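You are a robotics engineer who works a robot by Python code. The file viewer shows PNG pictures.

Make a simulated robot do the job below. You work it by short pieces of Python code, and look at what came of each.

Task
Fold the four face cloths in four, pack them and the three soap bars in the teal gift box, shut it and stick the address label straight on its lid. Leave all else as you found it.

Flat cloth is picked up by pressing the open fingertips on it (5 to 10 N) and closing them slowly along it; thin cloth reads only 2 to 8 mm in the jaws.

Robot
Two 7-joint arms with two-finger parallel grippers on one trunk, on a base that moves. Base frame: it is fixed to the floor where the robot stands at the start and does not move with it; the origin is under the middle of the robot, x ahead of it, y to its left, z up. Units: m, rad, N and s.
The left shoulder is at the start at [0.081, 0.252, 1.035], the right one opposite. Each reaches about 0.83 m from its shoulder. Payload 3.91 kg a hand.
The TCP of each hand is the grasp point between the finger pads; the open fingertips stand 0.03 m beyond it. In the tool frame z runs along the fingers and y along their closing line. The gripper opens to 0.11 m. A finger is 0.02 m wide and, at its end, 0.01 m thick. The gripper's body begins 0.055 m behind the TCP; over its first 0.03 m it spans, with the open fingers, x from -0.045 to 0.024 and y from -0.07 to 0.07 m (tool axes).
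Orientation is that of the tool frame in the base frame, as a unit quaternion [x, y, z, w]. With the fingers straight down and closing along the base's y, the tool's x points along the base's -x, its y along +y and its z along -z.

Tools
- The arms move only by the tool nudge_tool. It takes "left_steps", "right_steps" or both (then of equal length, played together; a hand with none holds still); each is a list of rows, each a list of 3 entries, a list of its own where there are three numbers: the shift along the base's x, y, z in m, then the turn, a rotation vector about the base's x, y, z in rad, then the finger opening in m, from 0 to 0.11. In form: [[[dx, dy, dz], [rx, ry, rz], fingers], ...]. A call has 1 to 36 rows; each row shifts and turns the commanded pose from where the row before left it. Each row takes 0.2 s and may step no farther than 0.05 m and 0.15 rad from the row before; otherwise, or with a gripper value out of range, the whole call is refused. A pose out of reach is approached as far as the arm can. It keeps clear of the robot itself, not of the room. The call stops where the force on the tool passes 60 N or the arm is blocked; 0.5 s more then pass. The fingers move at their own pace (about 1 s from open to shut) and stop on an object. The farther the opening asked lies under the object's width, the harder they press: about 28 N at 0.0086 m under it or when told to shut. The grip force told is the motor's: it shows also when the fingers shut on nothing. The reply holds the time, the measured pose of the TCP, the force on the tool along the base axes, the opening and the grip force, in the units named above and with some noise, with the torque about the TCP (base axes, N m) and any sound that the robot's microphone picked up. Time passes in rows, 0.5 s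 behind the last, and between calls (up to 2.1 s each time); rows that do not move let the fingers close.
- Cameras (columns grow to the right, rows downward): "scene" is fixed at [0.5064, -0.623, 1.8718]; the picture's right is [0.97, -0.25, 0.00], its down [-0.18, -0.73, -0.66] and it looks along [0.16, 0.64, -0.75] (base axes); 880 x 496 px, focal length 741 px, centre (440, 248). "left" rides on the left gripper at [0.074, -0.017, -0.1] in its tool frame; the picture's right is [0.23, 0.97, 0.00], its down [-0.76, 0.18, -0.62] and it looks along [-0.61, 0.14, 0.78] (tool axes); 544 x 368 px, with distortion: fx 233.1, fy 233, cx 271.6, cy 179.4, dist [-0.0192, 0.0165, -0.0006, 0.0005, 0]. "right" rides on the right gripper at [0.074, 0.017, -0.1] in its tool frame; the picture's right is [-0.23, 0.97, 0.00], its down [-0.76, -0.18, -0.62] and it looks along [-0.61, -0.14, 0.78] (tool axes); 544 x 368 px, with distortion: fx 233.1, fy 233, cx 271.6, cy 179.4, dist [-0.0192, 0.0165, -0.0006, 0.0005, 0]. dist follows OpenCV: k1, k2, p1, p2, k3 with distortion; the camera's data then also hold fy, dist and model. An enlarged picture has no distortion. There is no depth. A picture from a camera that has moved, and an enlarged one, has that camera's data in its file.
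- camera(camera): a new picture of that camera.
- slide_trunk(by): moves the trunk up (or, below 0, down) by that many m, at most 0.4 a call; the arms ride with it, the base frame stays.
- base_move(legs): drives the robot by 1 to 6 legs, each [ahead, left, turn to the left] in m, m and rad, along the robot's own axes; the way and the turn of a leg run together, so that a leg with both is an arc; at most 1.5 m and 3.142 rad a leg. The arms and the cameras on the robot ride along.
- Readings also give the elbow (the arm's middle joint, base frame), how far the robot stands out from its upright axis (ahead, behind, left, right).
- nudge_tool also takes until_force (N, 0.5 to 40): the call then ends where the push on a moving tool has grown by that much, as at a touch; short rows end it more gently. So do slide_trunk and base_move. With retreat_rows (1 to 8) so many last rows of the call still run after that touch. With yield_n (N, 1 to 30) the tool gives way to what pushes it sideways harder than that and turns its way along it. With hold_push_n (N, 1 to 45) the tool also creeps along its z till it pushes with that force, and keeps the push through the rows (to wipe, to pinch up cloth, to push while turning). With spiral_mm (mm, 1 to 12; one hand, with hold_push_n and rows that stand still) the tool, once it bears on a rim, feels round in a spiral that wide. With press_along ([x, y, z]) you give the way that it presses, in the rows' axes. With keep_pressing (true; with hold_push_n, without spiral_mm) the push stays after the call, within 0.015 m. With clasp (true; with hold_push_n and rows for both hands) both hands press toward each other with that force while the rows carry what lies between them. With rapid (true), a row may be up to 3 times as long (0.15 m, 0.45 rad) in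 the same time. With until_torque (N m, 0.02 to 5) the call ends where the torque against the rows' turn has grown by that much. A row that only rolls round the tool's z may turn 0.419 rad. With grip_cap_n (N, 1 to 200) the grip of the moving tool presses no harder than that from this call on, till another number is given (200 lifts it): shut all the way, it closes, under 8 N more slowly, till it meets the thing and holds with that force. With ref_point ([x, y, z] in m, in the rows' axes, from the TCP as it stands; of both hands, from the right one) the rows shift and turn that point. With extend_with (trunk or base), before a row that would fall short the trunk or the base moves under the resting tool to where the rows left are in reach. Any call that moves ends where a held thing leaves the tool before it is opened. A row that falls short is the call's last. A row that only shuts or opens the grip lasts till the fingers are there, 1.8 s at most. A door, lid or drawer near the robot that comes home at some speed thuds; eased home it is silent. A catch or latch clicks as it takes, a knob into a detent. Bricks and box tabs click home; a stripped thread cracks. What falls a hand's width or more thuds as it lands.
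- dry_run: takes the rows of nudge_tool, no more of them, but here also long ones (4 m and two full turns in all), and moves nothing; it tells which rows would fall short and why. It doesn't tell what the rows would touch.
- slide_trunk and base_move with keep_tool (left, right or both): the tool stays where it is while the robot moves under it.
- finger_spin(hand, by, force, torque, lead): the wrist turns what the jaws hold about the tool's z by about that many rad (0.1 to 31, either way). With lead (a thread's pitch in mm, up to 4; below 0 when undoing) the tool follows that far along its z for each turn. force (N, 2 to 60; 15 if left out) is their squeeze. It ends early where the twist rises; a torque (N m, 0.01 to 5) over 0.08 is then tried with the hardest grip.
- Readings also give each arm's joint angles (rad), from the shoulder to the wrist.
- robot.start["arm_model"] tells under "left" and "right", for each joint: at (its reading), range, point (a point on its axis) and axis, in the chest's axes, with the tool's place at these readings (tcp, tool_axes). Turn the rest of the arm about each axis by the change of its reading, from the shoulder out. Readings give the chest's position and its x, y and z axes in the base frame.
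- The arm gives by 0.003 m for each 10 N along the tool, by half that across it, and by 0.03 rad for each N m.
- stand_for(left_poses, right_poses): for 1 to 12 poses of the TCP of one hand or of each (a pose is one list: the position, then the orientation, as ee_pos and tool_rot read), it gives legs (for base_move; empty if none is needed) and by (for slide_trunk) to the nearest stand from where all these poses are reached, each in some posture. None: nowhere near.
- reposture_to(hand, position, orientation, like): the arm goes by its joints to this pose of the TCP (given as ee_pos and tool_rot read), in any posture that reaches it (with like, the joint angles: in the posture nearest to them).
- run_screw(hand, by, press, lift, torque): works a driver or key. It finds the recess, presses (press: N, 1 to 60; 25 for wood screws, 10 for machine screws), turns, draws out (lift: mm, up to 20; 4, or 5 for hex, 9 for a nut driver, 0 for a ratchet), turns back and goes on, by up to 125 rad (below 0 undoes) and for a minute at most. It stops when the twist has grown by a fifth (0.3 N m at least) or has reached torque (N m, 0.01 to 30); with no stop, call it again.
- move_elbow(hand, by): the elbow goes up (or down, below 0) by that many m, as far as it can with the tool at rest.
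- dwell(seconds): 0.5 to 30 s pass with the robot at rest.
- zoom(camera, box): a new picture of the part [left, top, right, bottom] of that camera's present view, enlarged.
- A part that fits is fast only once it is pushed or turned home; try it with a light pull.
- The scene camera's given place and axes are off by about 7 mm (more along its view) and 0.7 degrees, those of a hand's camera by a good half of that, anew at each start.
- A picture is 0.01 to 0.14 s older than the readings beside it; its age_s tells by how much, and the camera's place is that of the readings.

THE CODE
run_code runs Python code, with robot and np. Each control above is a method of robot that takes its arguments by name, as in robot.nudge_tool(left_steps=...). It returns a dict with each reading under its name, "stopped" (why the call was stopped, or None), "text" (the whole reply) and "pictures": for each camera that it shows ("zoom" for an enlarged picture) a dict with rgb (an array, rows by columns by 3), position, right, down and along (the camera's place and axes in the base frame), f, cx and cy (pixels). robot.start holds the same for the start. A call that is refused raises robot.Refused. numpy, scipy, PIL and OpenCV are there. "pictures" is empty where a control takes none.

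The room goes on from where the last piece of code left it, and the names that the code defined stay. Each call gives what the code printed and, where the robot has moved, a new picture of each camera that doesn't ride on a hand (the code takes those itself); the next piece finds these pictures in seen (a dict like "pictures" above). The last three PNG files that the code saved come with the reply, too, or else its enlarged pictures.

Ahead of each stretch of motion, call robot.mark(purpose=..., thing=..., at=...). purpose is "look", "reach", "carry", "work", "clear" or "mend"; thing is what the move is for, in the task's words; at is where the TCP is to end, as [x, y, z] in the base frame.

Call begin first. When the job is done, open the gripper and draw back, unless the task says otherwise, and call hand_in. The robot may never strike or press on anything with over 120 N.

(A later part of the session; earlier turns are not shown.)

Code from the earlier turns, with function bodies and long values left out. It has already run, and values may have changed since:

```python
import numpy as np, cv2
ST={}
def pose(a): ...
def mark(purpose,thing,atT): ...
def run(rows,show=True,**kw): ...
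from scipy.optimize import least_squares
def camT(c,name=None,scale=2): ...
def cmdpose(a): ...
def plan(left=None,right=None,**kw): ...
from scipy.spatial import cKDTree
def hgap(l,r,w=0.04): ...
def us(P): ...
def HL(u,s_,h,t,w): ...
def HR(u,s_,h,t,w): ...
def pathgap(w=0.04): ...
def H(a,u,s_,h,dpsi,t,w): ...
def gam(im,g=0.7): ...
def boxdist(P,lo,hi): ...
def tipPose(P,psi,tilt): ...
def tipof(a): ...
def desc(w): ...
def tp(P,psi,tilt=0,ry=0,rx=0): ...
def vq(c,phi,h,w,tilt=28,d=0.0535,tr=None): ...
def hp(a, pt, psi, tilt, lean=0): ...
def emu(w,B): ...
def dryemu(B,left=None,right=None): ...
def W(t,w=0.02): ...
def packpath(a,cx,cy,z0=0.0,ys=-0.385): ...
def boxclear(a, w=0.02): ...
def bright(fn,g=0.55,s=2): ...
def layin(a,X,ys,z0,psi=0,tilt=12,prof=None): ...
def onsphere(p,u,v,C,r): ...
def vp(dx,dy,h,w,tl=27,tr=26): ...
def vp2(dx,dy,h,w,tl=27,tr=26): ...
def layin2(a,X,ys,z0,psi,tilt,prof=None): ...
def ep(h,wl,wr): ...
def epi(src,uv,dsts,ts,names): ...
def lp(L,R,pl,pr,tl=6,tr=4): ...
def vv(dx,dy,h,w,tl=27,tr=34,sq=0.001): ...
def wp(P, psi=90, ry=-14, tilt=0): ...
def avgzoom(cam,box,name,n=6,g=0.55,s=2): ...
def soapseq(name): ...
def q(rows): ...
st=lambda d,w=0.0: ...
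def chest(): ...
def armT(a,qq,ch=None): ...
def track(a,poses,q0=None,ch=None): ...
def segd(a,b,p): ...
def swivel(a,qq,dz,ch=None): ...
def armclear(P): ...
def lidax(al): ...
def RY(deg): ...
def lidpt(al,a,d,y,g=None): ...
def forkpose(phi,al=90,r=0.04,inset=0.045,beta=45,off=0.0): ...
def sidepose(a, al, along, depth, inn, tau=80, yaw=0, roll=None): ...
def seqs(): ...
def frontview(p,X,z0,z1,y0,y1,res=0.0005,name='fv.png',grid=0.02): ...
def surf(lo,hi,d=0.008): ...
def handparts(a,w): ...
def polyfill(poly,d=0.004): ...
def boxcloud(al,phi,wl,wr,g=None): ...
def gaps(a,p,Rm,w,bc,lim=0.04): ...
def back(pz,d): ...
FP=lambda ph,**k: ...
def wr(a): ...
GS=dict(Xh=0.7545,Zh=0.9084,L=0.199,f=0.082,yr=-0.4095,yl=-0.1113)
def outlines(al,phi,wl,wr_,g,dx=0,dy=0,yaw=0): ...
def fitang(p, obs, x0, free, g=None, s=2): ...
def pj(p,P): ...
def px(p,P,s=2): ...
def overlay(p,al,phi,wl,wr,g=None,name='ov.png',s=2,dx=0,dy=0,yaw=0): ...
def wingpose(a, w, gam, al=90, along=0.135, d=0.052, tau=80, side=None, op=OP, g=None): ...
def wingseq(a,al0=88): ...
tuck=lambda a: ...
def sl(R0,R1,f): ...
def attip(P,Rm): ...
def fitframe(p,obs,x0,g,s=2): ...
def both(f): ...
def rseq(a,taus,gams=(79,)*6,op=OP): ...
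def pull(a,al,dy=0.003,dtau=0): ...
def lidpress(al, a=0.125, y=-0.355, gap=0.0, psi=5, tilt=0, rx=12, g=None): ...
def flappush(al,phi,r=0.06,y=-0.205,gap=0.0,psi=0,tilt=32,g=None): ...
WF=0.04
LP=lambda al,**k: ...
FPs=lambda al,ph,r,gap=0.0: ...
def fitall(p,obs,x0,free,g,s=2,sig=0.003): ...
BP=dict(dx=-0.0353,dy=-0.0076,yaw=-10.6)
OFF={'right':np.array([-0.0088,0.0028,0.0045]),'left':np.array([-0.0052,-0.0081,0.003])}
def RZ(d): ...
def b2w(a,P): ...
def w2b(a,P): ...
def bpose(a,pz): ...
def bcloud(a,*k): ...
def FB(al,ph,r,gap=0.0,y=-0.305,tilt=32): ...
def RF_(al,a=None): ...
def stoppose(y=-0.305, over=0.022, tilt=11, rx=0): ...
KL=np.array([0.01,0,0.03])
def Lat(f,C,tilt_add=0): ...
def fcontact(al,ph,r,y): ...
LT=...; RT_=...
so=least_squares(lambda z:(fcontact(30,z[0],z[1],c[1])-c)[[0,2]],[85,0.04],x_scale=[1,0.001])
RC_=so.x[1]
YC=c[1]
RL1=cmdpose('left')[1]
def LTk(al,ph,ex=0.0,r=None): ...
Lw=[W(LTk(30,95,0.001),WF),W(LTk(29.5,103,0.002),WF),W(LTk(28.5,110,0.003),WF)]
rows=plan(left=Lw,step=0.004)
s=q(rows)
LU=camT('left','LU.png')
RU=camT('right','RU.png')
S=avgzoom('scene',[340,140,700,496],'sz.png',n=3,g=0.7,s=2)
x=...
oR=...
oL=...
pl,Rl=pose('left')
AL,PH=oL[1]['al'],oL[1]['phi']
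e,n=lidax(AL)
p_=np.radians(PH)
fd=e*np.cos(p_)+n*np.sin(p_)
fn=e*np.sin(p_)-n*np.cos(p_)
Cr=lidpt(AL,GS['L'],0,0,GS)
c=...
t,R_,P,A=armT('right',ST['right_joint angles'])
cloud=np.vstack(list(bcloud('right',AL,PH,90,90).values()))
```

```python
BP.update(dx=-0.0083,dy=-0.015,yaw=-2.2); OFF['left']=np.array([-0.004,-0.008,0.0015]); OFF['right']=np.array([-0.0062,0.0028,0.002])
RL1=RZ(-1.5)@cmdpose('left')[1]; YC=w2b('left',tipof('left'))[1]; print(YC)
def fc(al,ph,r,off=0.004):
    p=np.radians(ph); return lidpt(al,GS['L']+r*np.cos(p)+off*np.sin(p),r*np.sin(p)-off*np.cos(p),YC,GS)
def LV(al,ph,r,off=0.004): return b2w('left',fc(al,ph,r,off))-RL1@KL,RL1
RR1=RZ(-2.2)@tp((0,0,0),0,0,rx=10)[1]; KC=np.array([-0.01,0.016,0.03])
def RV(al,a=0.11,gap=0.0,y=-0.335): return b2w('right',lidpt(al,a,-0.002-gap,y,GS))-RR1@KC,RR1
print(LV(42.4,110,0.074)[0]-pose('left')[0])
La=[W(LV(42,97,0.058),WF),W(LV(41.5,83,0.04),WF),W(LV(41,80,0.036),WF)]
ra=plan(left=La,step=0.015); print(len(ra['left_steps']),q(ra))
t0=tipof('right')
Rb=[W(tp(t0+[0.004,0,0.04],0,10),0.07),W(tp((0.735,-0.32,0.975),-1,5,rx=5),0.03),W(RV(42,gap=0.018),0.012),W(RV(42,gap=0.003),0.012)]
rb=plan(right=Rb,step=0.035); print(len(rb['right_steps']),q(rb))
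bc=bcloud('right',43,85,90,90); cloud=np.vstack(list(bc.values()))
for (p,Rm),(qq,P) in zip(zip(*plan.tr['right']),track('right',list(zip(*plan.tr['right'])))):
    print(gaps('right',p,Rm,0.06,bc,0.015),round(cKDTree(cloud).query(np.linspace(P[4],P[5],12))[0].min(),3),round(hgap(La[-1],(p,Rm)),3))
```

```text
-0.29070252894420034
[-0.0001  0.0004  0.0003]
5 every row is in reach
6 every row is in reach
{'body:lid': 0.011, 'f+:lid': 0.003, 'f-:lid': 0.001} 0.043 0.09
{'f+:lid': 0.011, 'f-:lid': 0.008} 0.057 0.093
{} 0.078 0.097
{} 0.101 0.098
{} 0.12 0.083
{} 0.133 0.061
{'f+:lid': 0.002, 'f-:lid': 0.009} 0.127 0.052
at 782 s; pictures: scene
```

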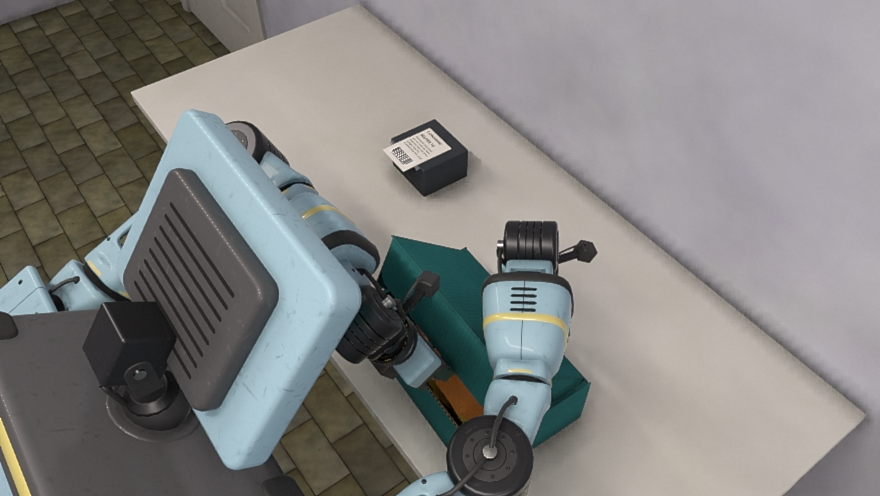

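```python
mark('mend','gift box',RV(42)[0])
r=run(ra,False); print(r['stopped'],wr('right'),wr('left'))
r=run(rb); print(wr('right'),wr('left'))
LV_=camT('left','LV.png'); RV_=camT('right','RV.png')
S=avgzoom('scene',[340,140,700,496],'sz.png',n=3,g=0.7,s=2)
```

```text
None (array([ 2.3, -0.4,  3.2]), array([ 0.16, -0.05, -0.14])) (array([-2.7, -0.4,  0.8]), array([ 0.02,  0.09, -0.06]))
t=784.8 stopped=None
 l T=[ 0.5361 -0.3096  1.0421] z=[ 0.5  -0.02 -0.86] x=[ 0.86 -0.03  0.5 ] w=0.0413 g=0.1 F=[-2.4  0.2  1.1] elb=[0.44 0.   1.19] q=[ 2.64  0.12 -1.53  1.78  1.53 -1.59 -1.52]
 r T=[ 0.6686 -0.3388  1.021 ] z=[ 0.    0.17 -0.99] x=[ 1.   -0.03 -0.  ] w=0.0718 g=0.5 F=[ 2.1 -1.3  3.2] elb=[ 0.47 -0.58  1.1 ] q=[ 2.34  0.29 -1.32  1.18 -1.42  1.78  0.97]
 | right joints allow a turn about the tool's z of: [2.094, -3.84]
(array([ 2.1, -1.3,  3.2]), array([-0.14, -0.13,  0.09])) (array([-2.4,  0.2,  1.1]), array([ 0.05,  0.09, -0.03]))
at 786 s; pictures: scene, LV.png, RV.png, sz.png
```

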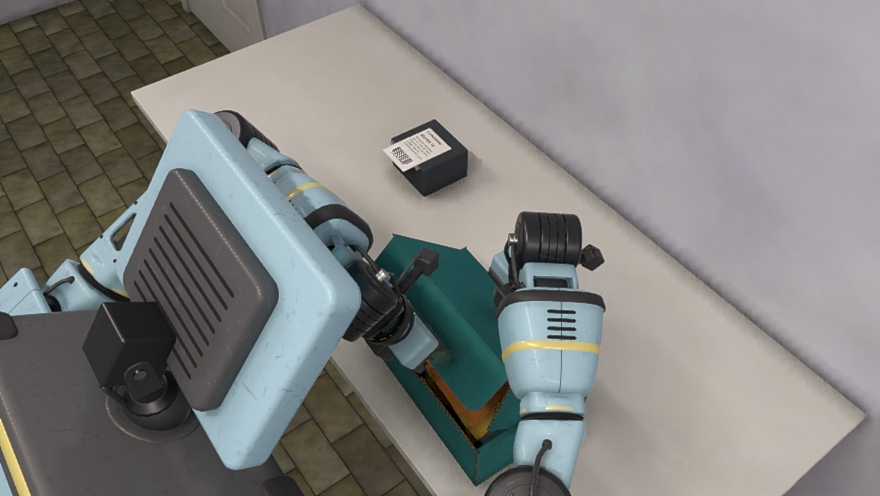

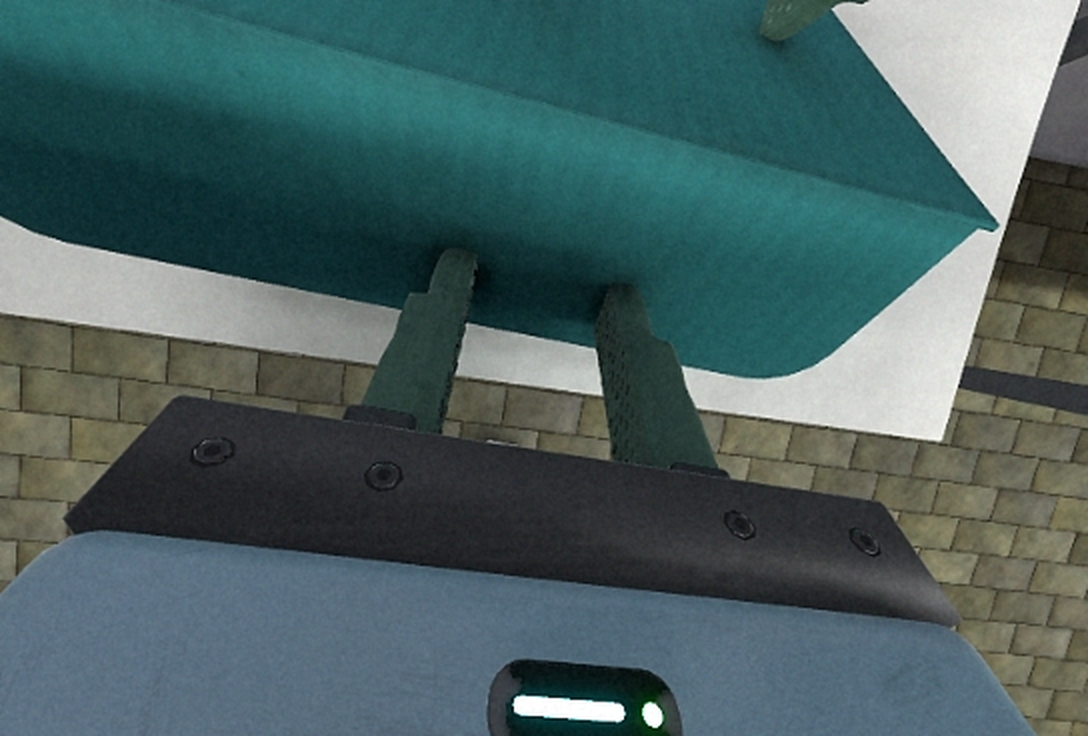

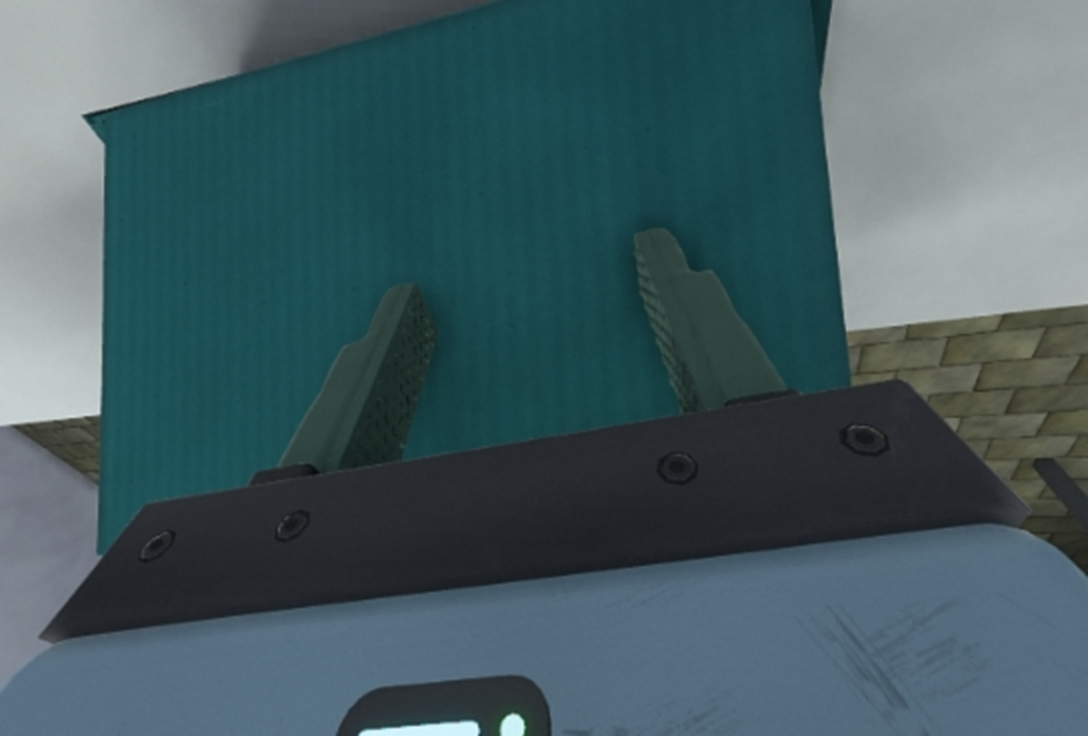

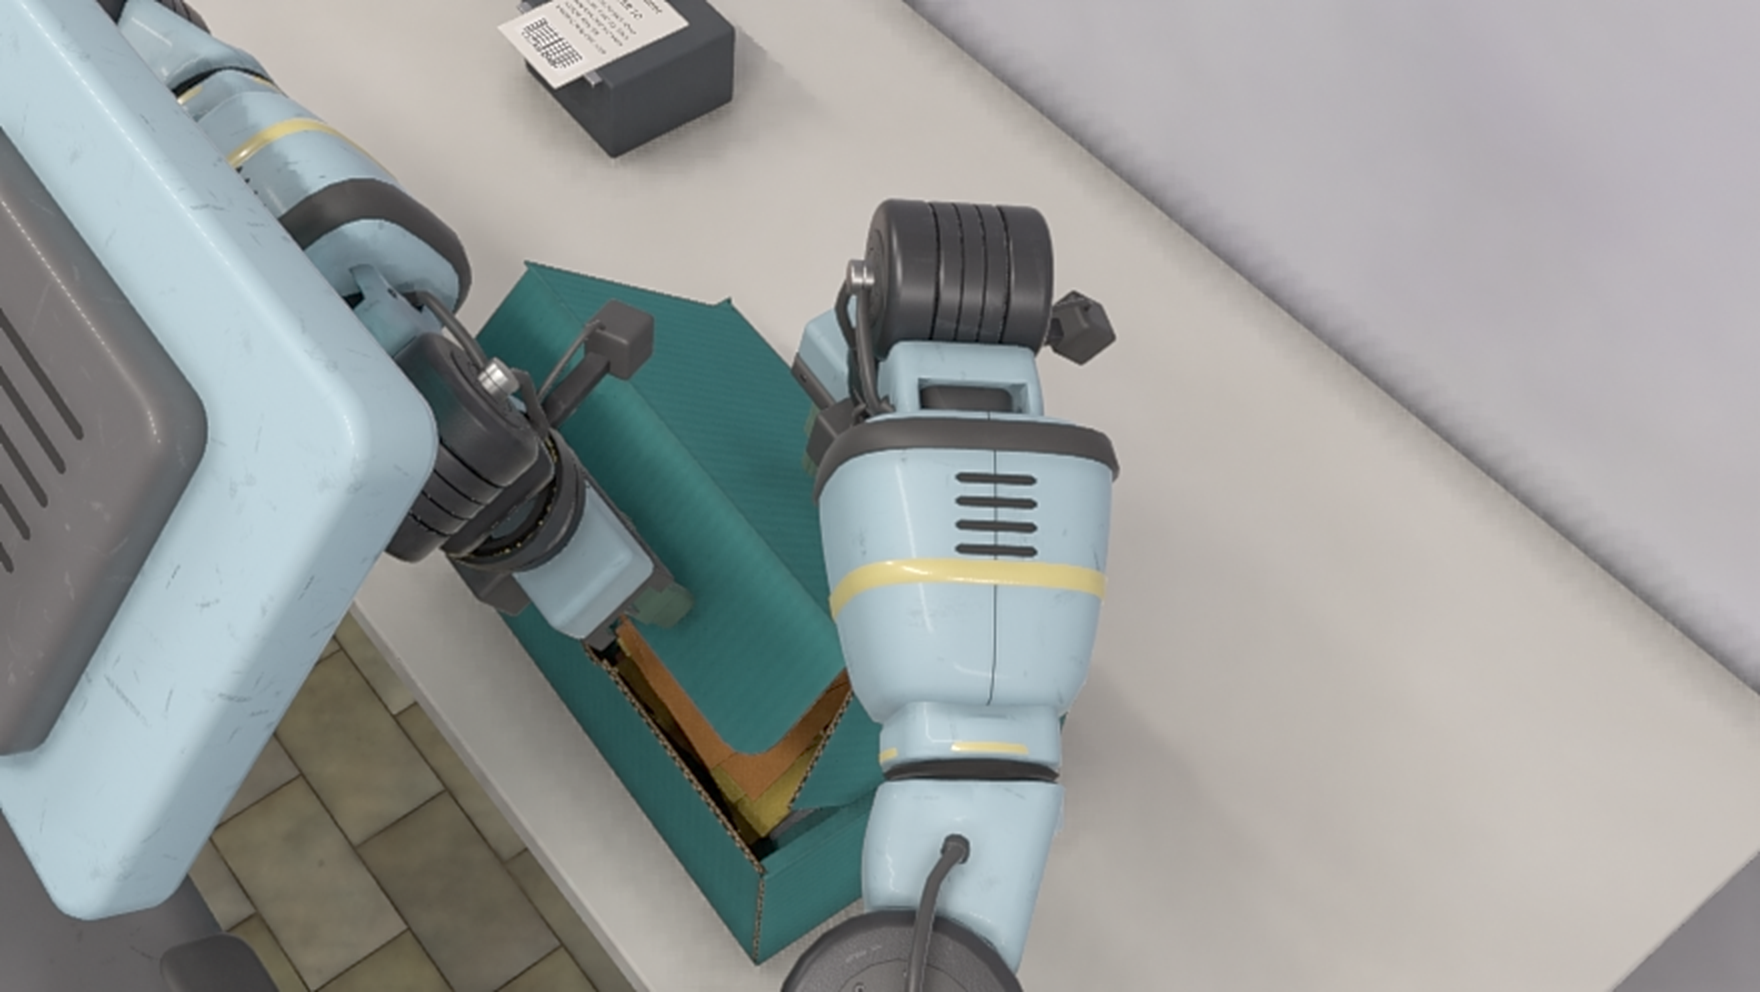

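```python
o=robot.camera(camera='right'); print({k:o[k] for k in o if 'width' in k or 'clock' in k or 'contact' in k})
LV_=camT('left','LV.png'); RV_=camT('right','RV.png')
x=fitang(S,[('lid',2,(525,262)),('rim',0,(731,297)),('rim',2,(763,880)),('rim',5,(757,965)),('lid',(1,2),(760,545)),('flap',(2,3),(700,715)),('flap',(0,1),(810,710)),('wr',5,(790,808))],dict(al=42,phi=84,wl=90,wr=90,yaw=-2),['al','phi','dx','dy','yaw']); print(x)
oL=fitall(LV_,[('lid',1,(999,228)),('lid',(1,2),(160,3)),('lid',(1,2),(700,143)),('lid',(0,1),(836,12)),('flap',(2,3),(80,245)),('flap',(2,3),(590,347)),('flap',(0,1),(880,315))],x,['al','phi','yaw'],GS); print('L',oL)
```

```text
{}
res [-0.7  0.8  0.8  0.1  1.7 -1.2 -0.3  2.1 -0.8  0.5  1.2 -2.6 -2.1]
{'dx': -0.0084, 'dy': -0.015, 'yaw': -2.393, 'al': 42.6386, 'phi': 88.2457, 'wl': 90, 'wr': 90}
res [ 0.5 -0.9 -2.1  3.  -0.2  1.  -0.3 -1.2 -0.7 -3.3  1.5]
L (array([-0.0022, -0.0098,  0.0044]), {'al': np.float64(42.4), 'phi': np.float64(86.3), 'yaw': np.float64(-2.0)})
at 788 s; pictures: LV.png, RV.png
```

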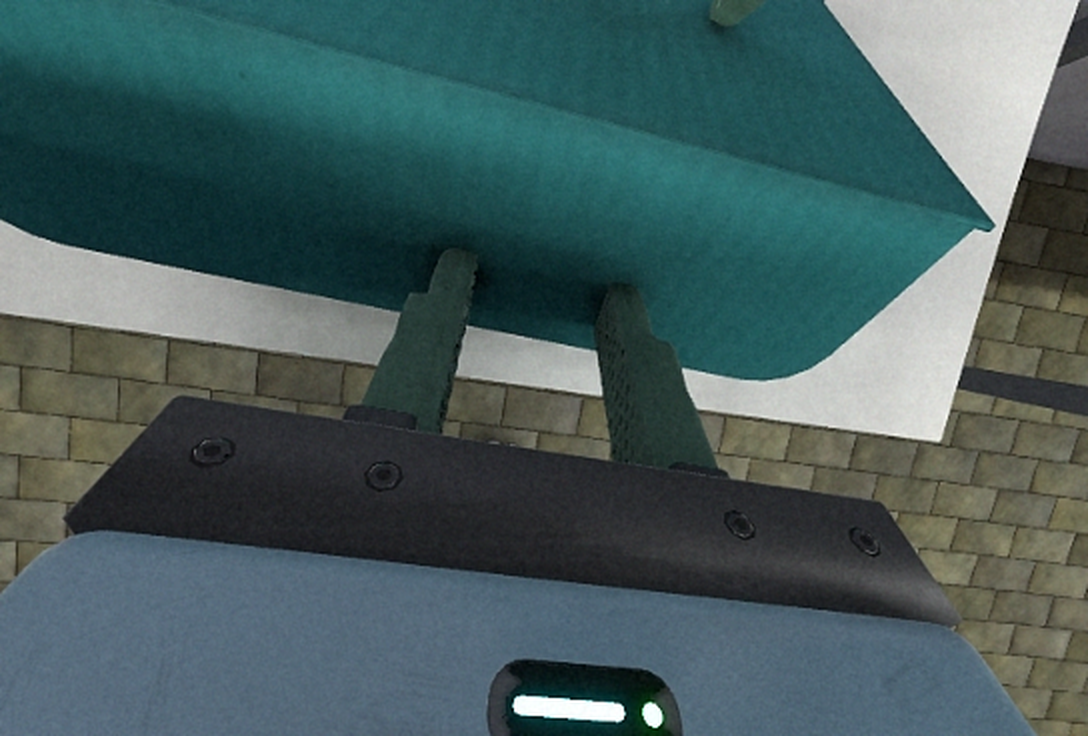

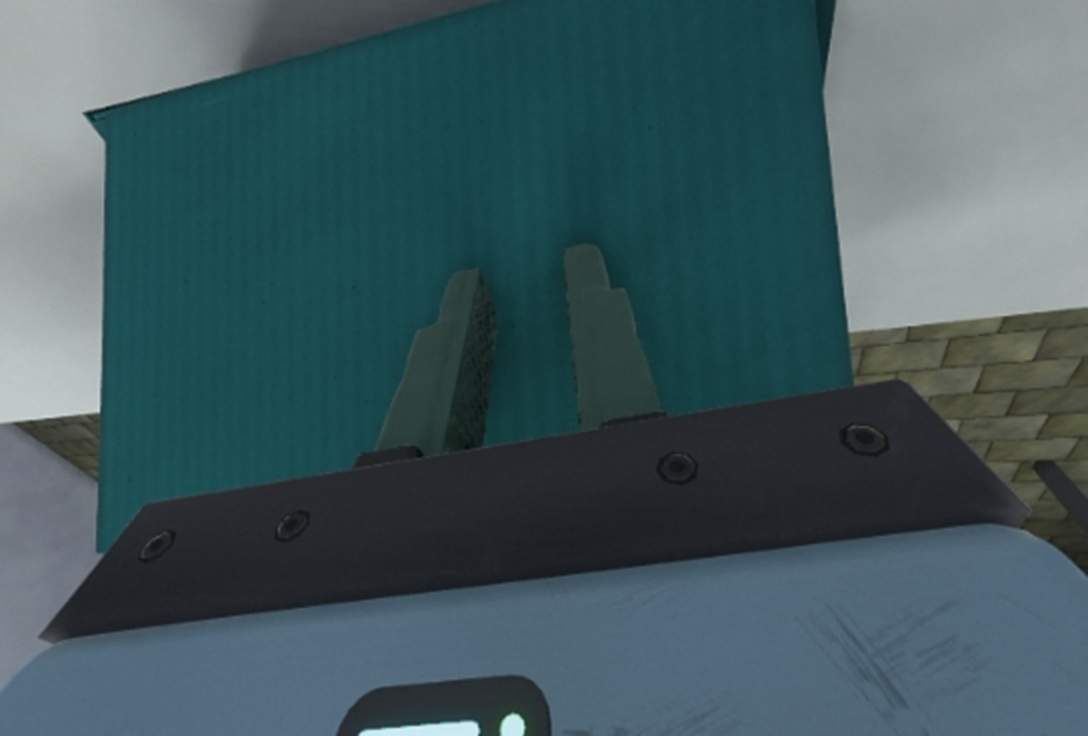

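```python
OFF['left']=np.array([-0.0035,-0.008,0.002])
steps=[(42,95,0.052),(40,103,0.059),(35,107,0.061),(29,109,0.061)]
Lw=[W(LV(*s_),WF) for s_ in steps]; Rw=[W(RV(s_[0]-0.5),0.012) for s_ in steps]
rows=plan(left=Lw,right=Rw,step=0.009); s=q(rows); print(len(rows['left_steps']),s,[round(hgap(l,r_),3) for l,r_ in zip(Lw,Rw)])
if 'every row' in s:
    mark('work','gift box',LV(20,107,0.05)[0])
    r=run(rows); print(wr('right'),wr('left'))
    LW_=camT('left','LW.png'); RW_=camT('right','RW.png')
    S=avgzoom('scene',[340,140,700,496],'sz.png',n=3,g=0.7,s=2)
```

```text
10 every row is in reach [np.float64(0.049), np.float64(0.049), np.float64(0.05), np.float64(0.046)]
t=791.0 stopped=None
 l T=[ 0.5285 -0.3097  0.9692] z=[ 0.5  -0.01 -0.86] x=[ 0.86 -0.02  0.5 ] w=0.0416 g=0.0 F=[-2.4 -0.6  1.1] elb=[ 0.46 -0.    1.16] q=[ 2.55  0.12 -1.63  1.89  1.42 -1.52 -1.38]
 r T=[ 0.6522 -0.3363  0.9977] z=[ 0.01  0.17 -0.99] x=[ 1.   -0.04 -0.  ] w=0.0124 g=0.1 F=[1.4 0.8 1.8] elb=[ 0.47 -0.6   1.09] q=[ 2.29  0.34 -1.32  1.31 -1.43  1.74  1.05]
 | left joints allow a turn about the tool's z of: [1.571, -4.538] | right joints allow a turn about the tool's z of: [1.92, -4.014]
(array([1.4, 0.8, 1.8]), array([-0.01, -0.02,  0.01])) (array([-2.4, -0.6,  1.1]), array([0.09, 0.08, 0.1 ]))
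at 791 s; pictures: scene, LW.png, RW.png, sz.png
```

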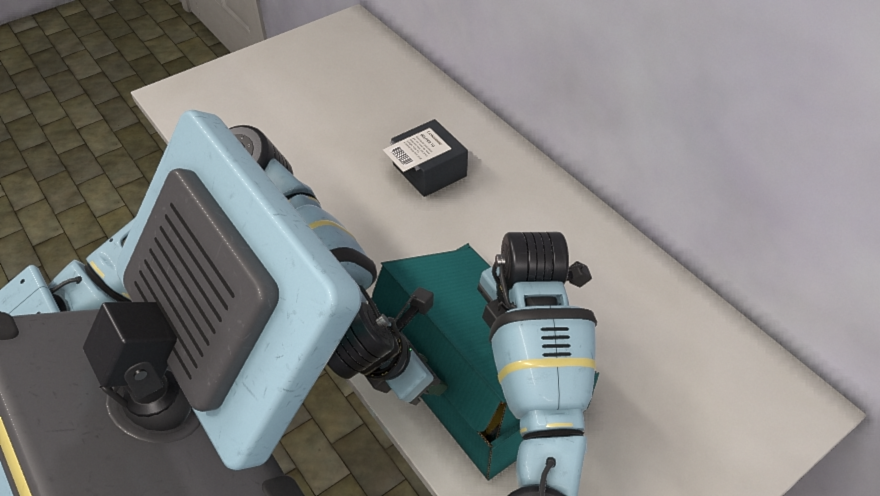

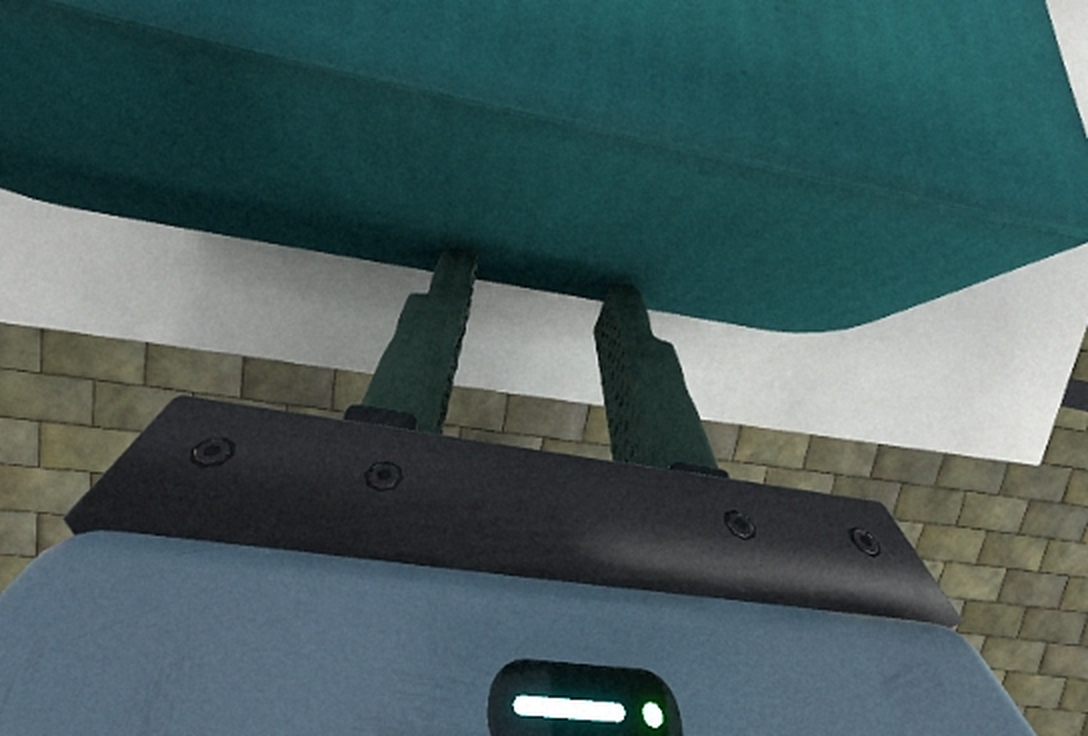

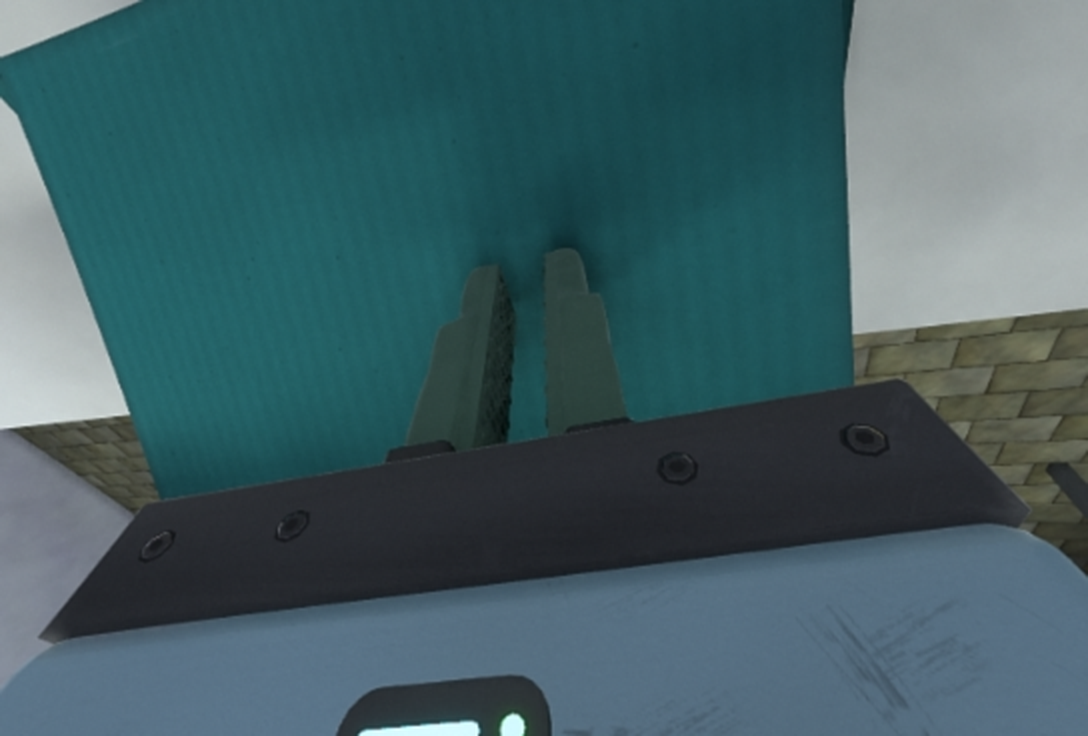

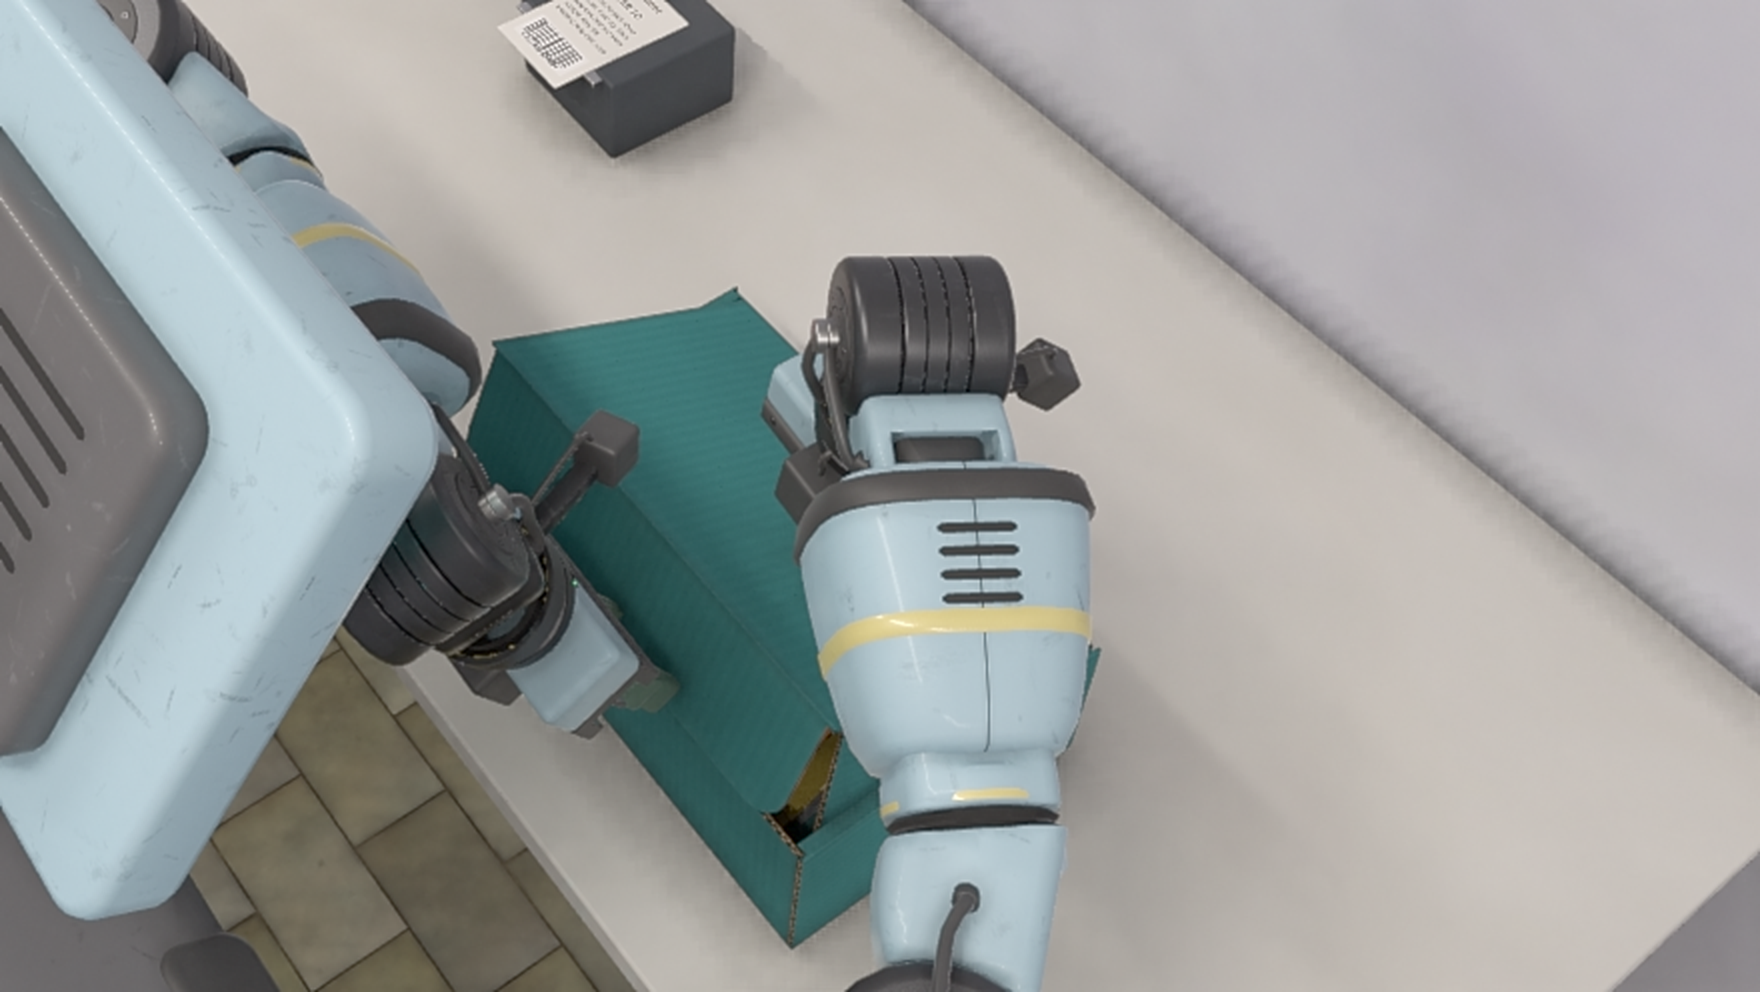

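```python
S2=avgzoom('scene',[440,380,540,490],'sz2.png',n=6,g=0.55,s=2)
x=fitang(S,[('lid',2,(492,341)),('rim',0,(737,287)),('rim',2,(800,860)),('rim',5,(793,948)),('lid',1,(842,735)),('lid',(1,2),(740,625)),('flap',(2,3),(710,757)),('flap',(0,1),(803,775)),('rim',3,(1101,648))],dict(al=27,phi=100,wl=90,wr=90,yaw=1),['al','phi','dx','dy','yaw']); print(x)
oL=fitall(LW_,[('lid',(1,2),(30,3)),('lid',(1,2),(700,148)),('lid',(0,1),(1045,3)),('lid',(0,1),(1087,140)),('flap',(2,3),(80,208)),('flap',(2,3),(750,327)),('flap',(0,1),(1085,243)),('flap',(0,1),(900,313))],x,['al','phi','yaw'],GS); print('L',oL)
oR=fitall(RW_,[('lid',(2,3),(160,495)),('lid',(2,3),(22,120)),('lid',(0,1),(854,380)),('lid',(0,1),(845,90)),('rim',(2,3),(853,3)),('rim',(0,1),(2,97))],x,['al','yaw'],GS); print('R',oR)
O=outlines(x['al'],x['phi'],90,90,GS); print(O['flap'][2],O['rim'][2])
```

```text
res [ 0.5  0.9 -0.4 -1.2  3.2  0.3 -0.7  1.4 -4.5 -1.8 -1.6  0.4  1.2 -0.1
  0.7]
{'dx': 0.0064, 'dy': -0.014, 'yaw': 0.0684, 'al': 25.7333, 'phi': 93.5523, 'wl': 90, 'wr': 90}
res [-3.1  2.4 -0.3  0.4  2.5 -1.3  0.5 -1.6 -1.9 -3.   1.2]
L (array([-0.0057, -0.009 ,  0.0035]), {'al': np.float64(26.0), 'phi': np.float64(94.1), 'yaw': np.float64(0.4)})
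res [-0.2  1.1  0.5 -0.6 -0.2  1.  -1.3  0.8  0.3]
R (array([-0.004 ,  0.0023,  0.0008]), {'al': np.float64(26.7), 'yaw': np.float64(0.5)})
[ 0.5443 -0.3875  0.9189] [ 0.551  -0.421   0.9084]
at 791 s; pictures: sz2.png
```

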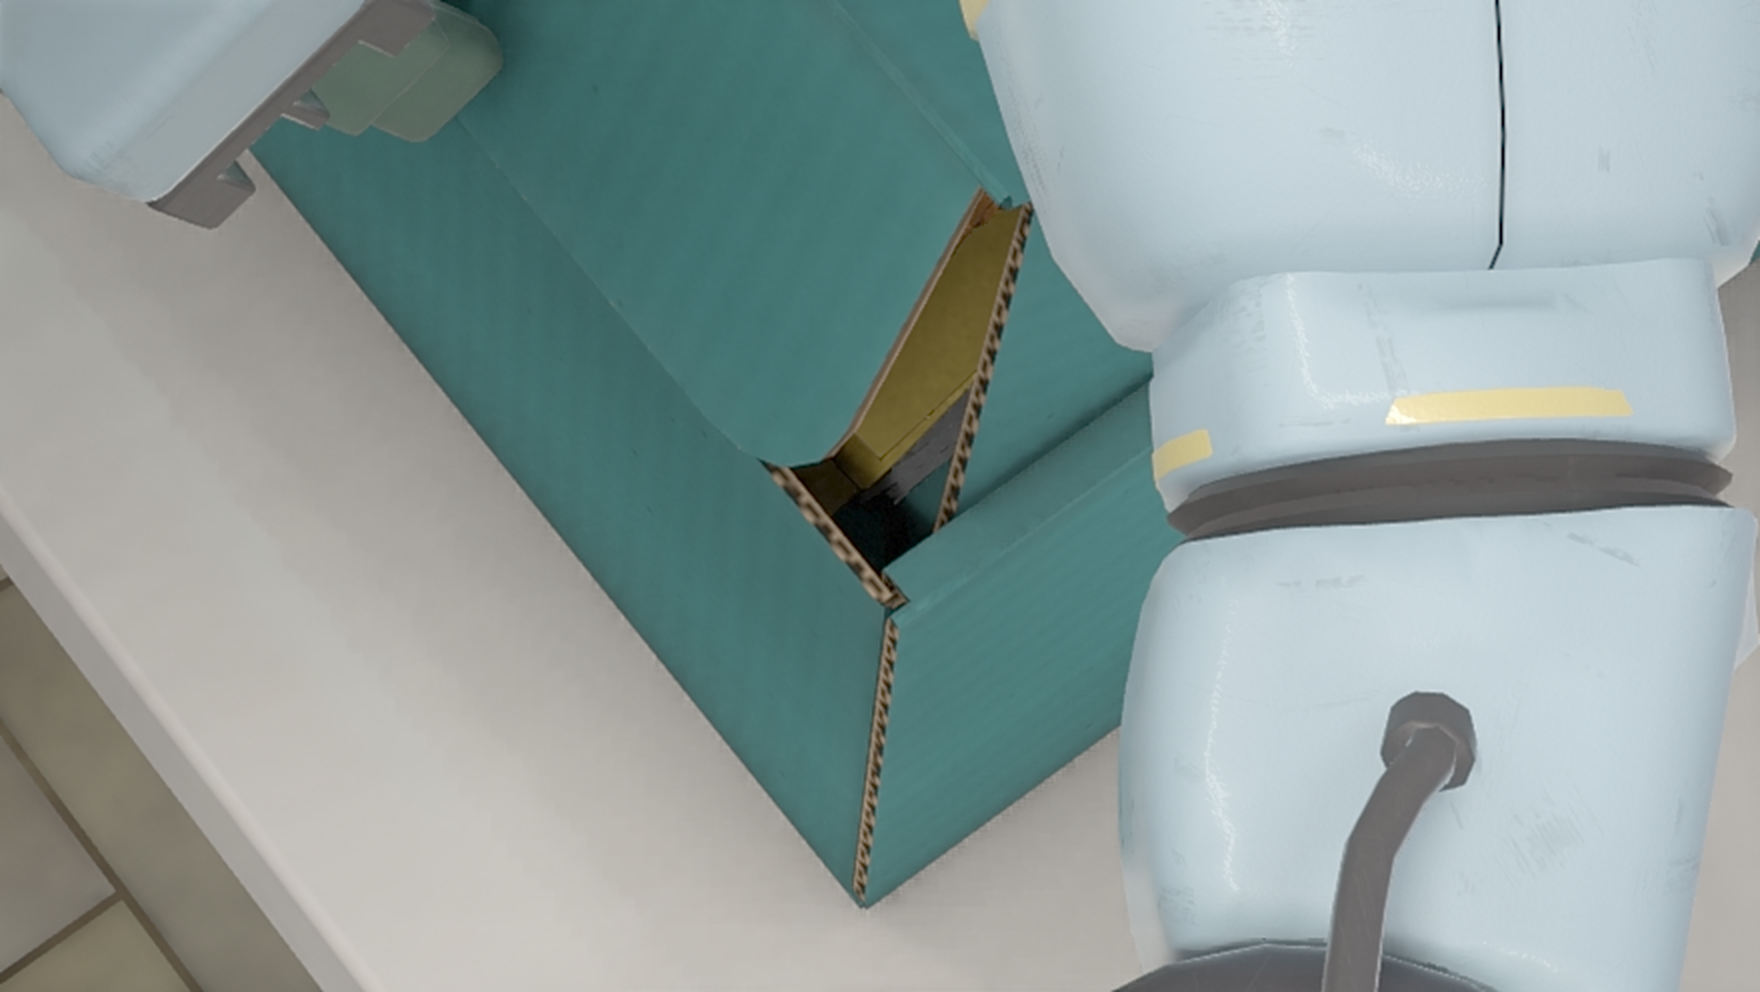

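```python
BP.update(dx=0.0064,dy=-0.014,yaw=0.3); OFF['left']=np.array([-0.0055,-0.0087,0.003]); OFF['right']=np.array([-0.005,0.0025,0.001])
pr,Rr=pose('right'); c=w2b('right',pr+Rr@KC); e,n=lidax(26.2); v=c-lidpt(26.2,0,0,c[1],GS); print('right a',v@e,'off',-v@n,c[1])
pl,Rl=pose('left'); c=w2b('left',pl+Rl@KL); YC=c[1]; p_=np.radians(94); v=c-lidpt(26.2,GS['L'],0,c[1],GS); rr=v@(e*np.cos(p_)+n*np.sin(p_)); of=v@(e*np.sin(p_)-n*np.cos(p_)); print('left r',rr,'off',of,YC)
RL1=RZ(1.2)@cmdpose('left')[1]; RR1=cmdpose('right')[1]
c=w2b('right',pr+Rr@KC); OFR=-(c-lidpt(26.2,0,0,c[1],GS))@n; YR=c[1]
def RV(al,a,ex=0.0): return b2w('right',lidpt(al,a,-OFR+ex,YR,GS))-RR1@KC,RR1
Rw=[W(RV(27,0.10),0.012),W(RV(28,0.07,0.0003),0.012),W(RV(28.5,0.047,0.0008),0.012)]
Lw=[W(LV(27,94,0.059,of),WF),W(LV(28,94,0.058,of),WF),W(LV(28.5,94,0.058,of),WF)]
rows=plan(left=Lw,right=Rw,step=0.016); print(len(rows['left_steps']),q(rows),Lw[-1][0]-pl,Rw[-1][0]-pr)
```

```text
right a 0.12750251184352324 off -0.0002790983124016786 -0.33509311693334837
left r 0.05656833985665095 off 0.0037185916232132504 -0.2870693477796016
7 every row is in reach [ 0.001  -0.0005  0.0068] [ 0.0727  0.0004 -0.0346]
at 791 s; pictures: scene
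```

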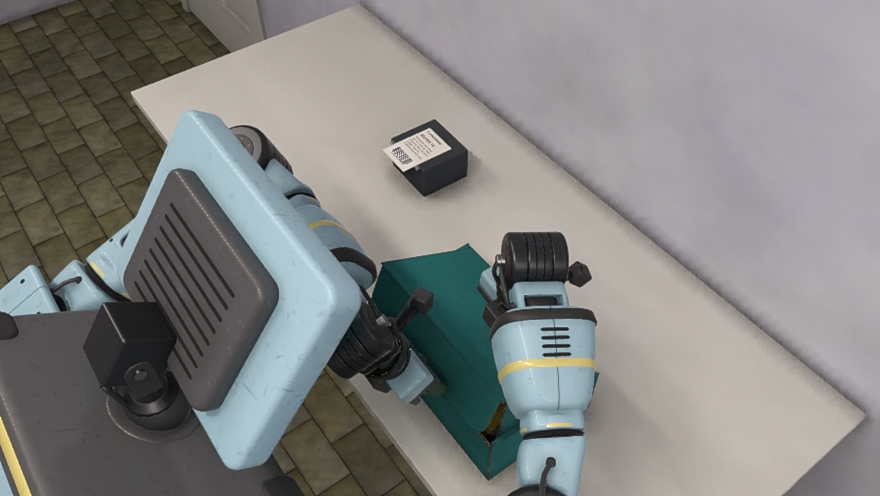

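```python
mark('work','gift box',Rw[-1][0])
r=run(rows); print(wr('right'),wr('left'))
LX=camT('left','LX.png')
S=avgzoom('scene',[340,140,700,496],'sz.png',n=3,g=0.7,s=2); S2=avgzoom('scene',[440,380,540,490],'sz2.png',n=4,g=0.55,s=2)
```

```text
t=792.7 stopped=None
 l T=[ 0.5286 -0.3101  0.9769] z=[ 0.51 -0.01 -0.86] x=[ 0.86 -0.01  0.51] w=0.0416 g=0.5 F=[-1.7 -0.2  0.6] elb=[ 0.45 -0.    1.17] q=[ 2.56  0.11 -1.62  1.88  1.43 -1.54 -1.38]
 r T=[ 0.7247 -0.3359  0.9635] z=[ 0.    0.17 -0.99] x=[ 1.   -0.04 -0.  ] w=0.0124 g=0.5 F=[-0.8 -0.3  2. ] elb=[ 0.48 -0.54  1.08] q=[ 2.27  0.17 -1.37  0.87 -1.5   1.7   0.77]
 | left joints allow a turn about the tool's z of: [1.571, -4.538] | right joints allow a turn about the tool's z of: [2.269, -3.665]
(array([-0.8, -0.3,  2. ]), array([-0.05, -0.01, -0.01])) (array([-1.7, -0.2,  0.6]), array([0.08, 0.09, 0.08]))
at 793 s; pictures: scene, LX.png, sz.png, sz2.png
```

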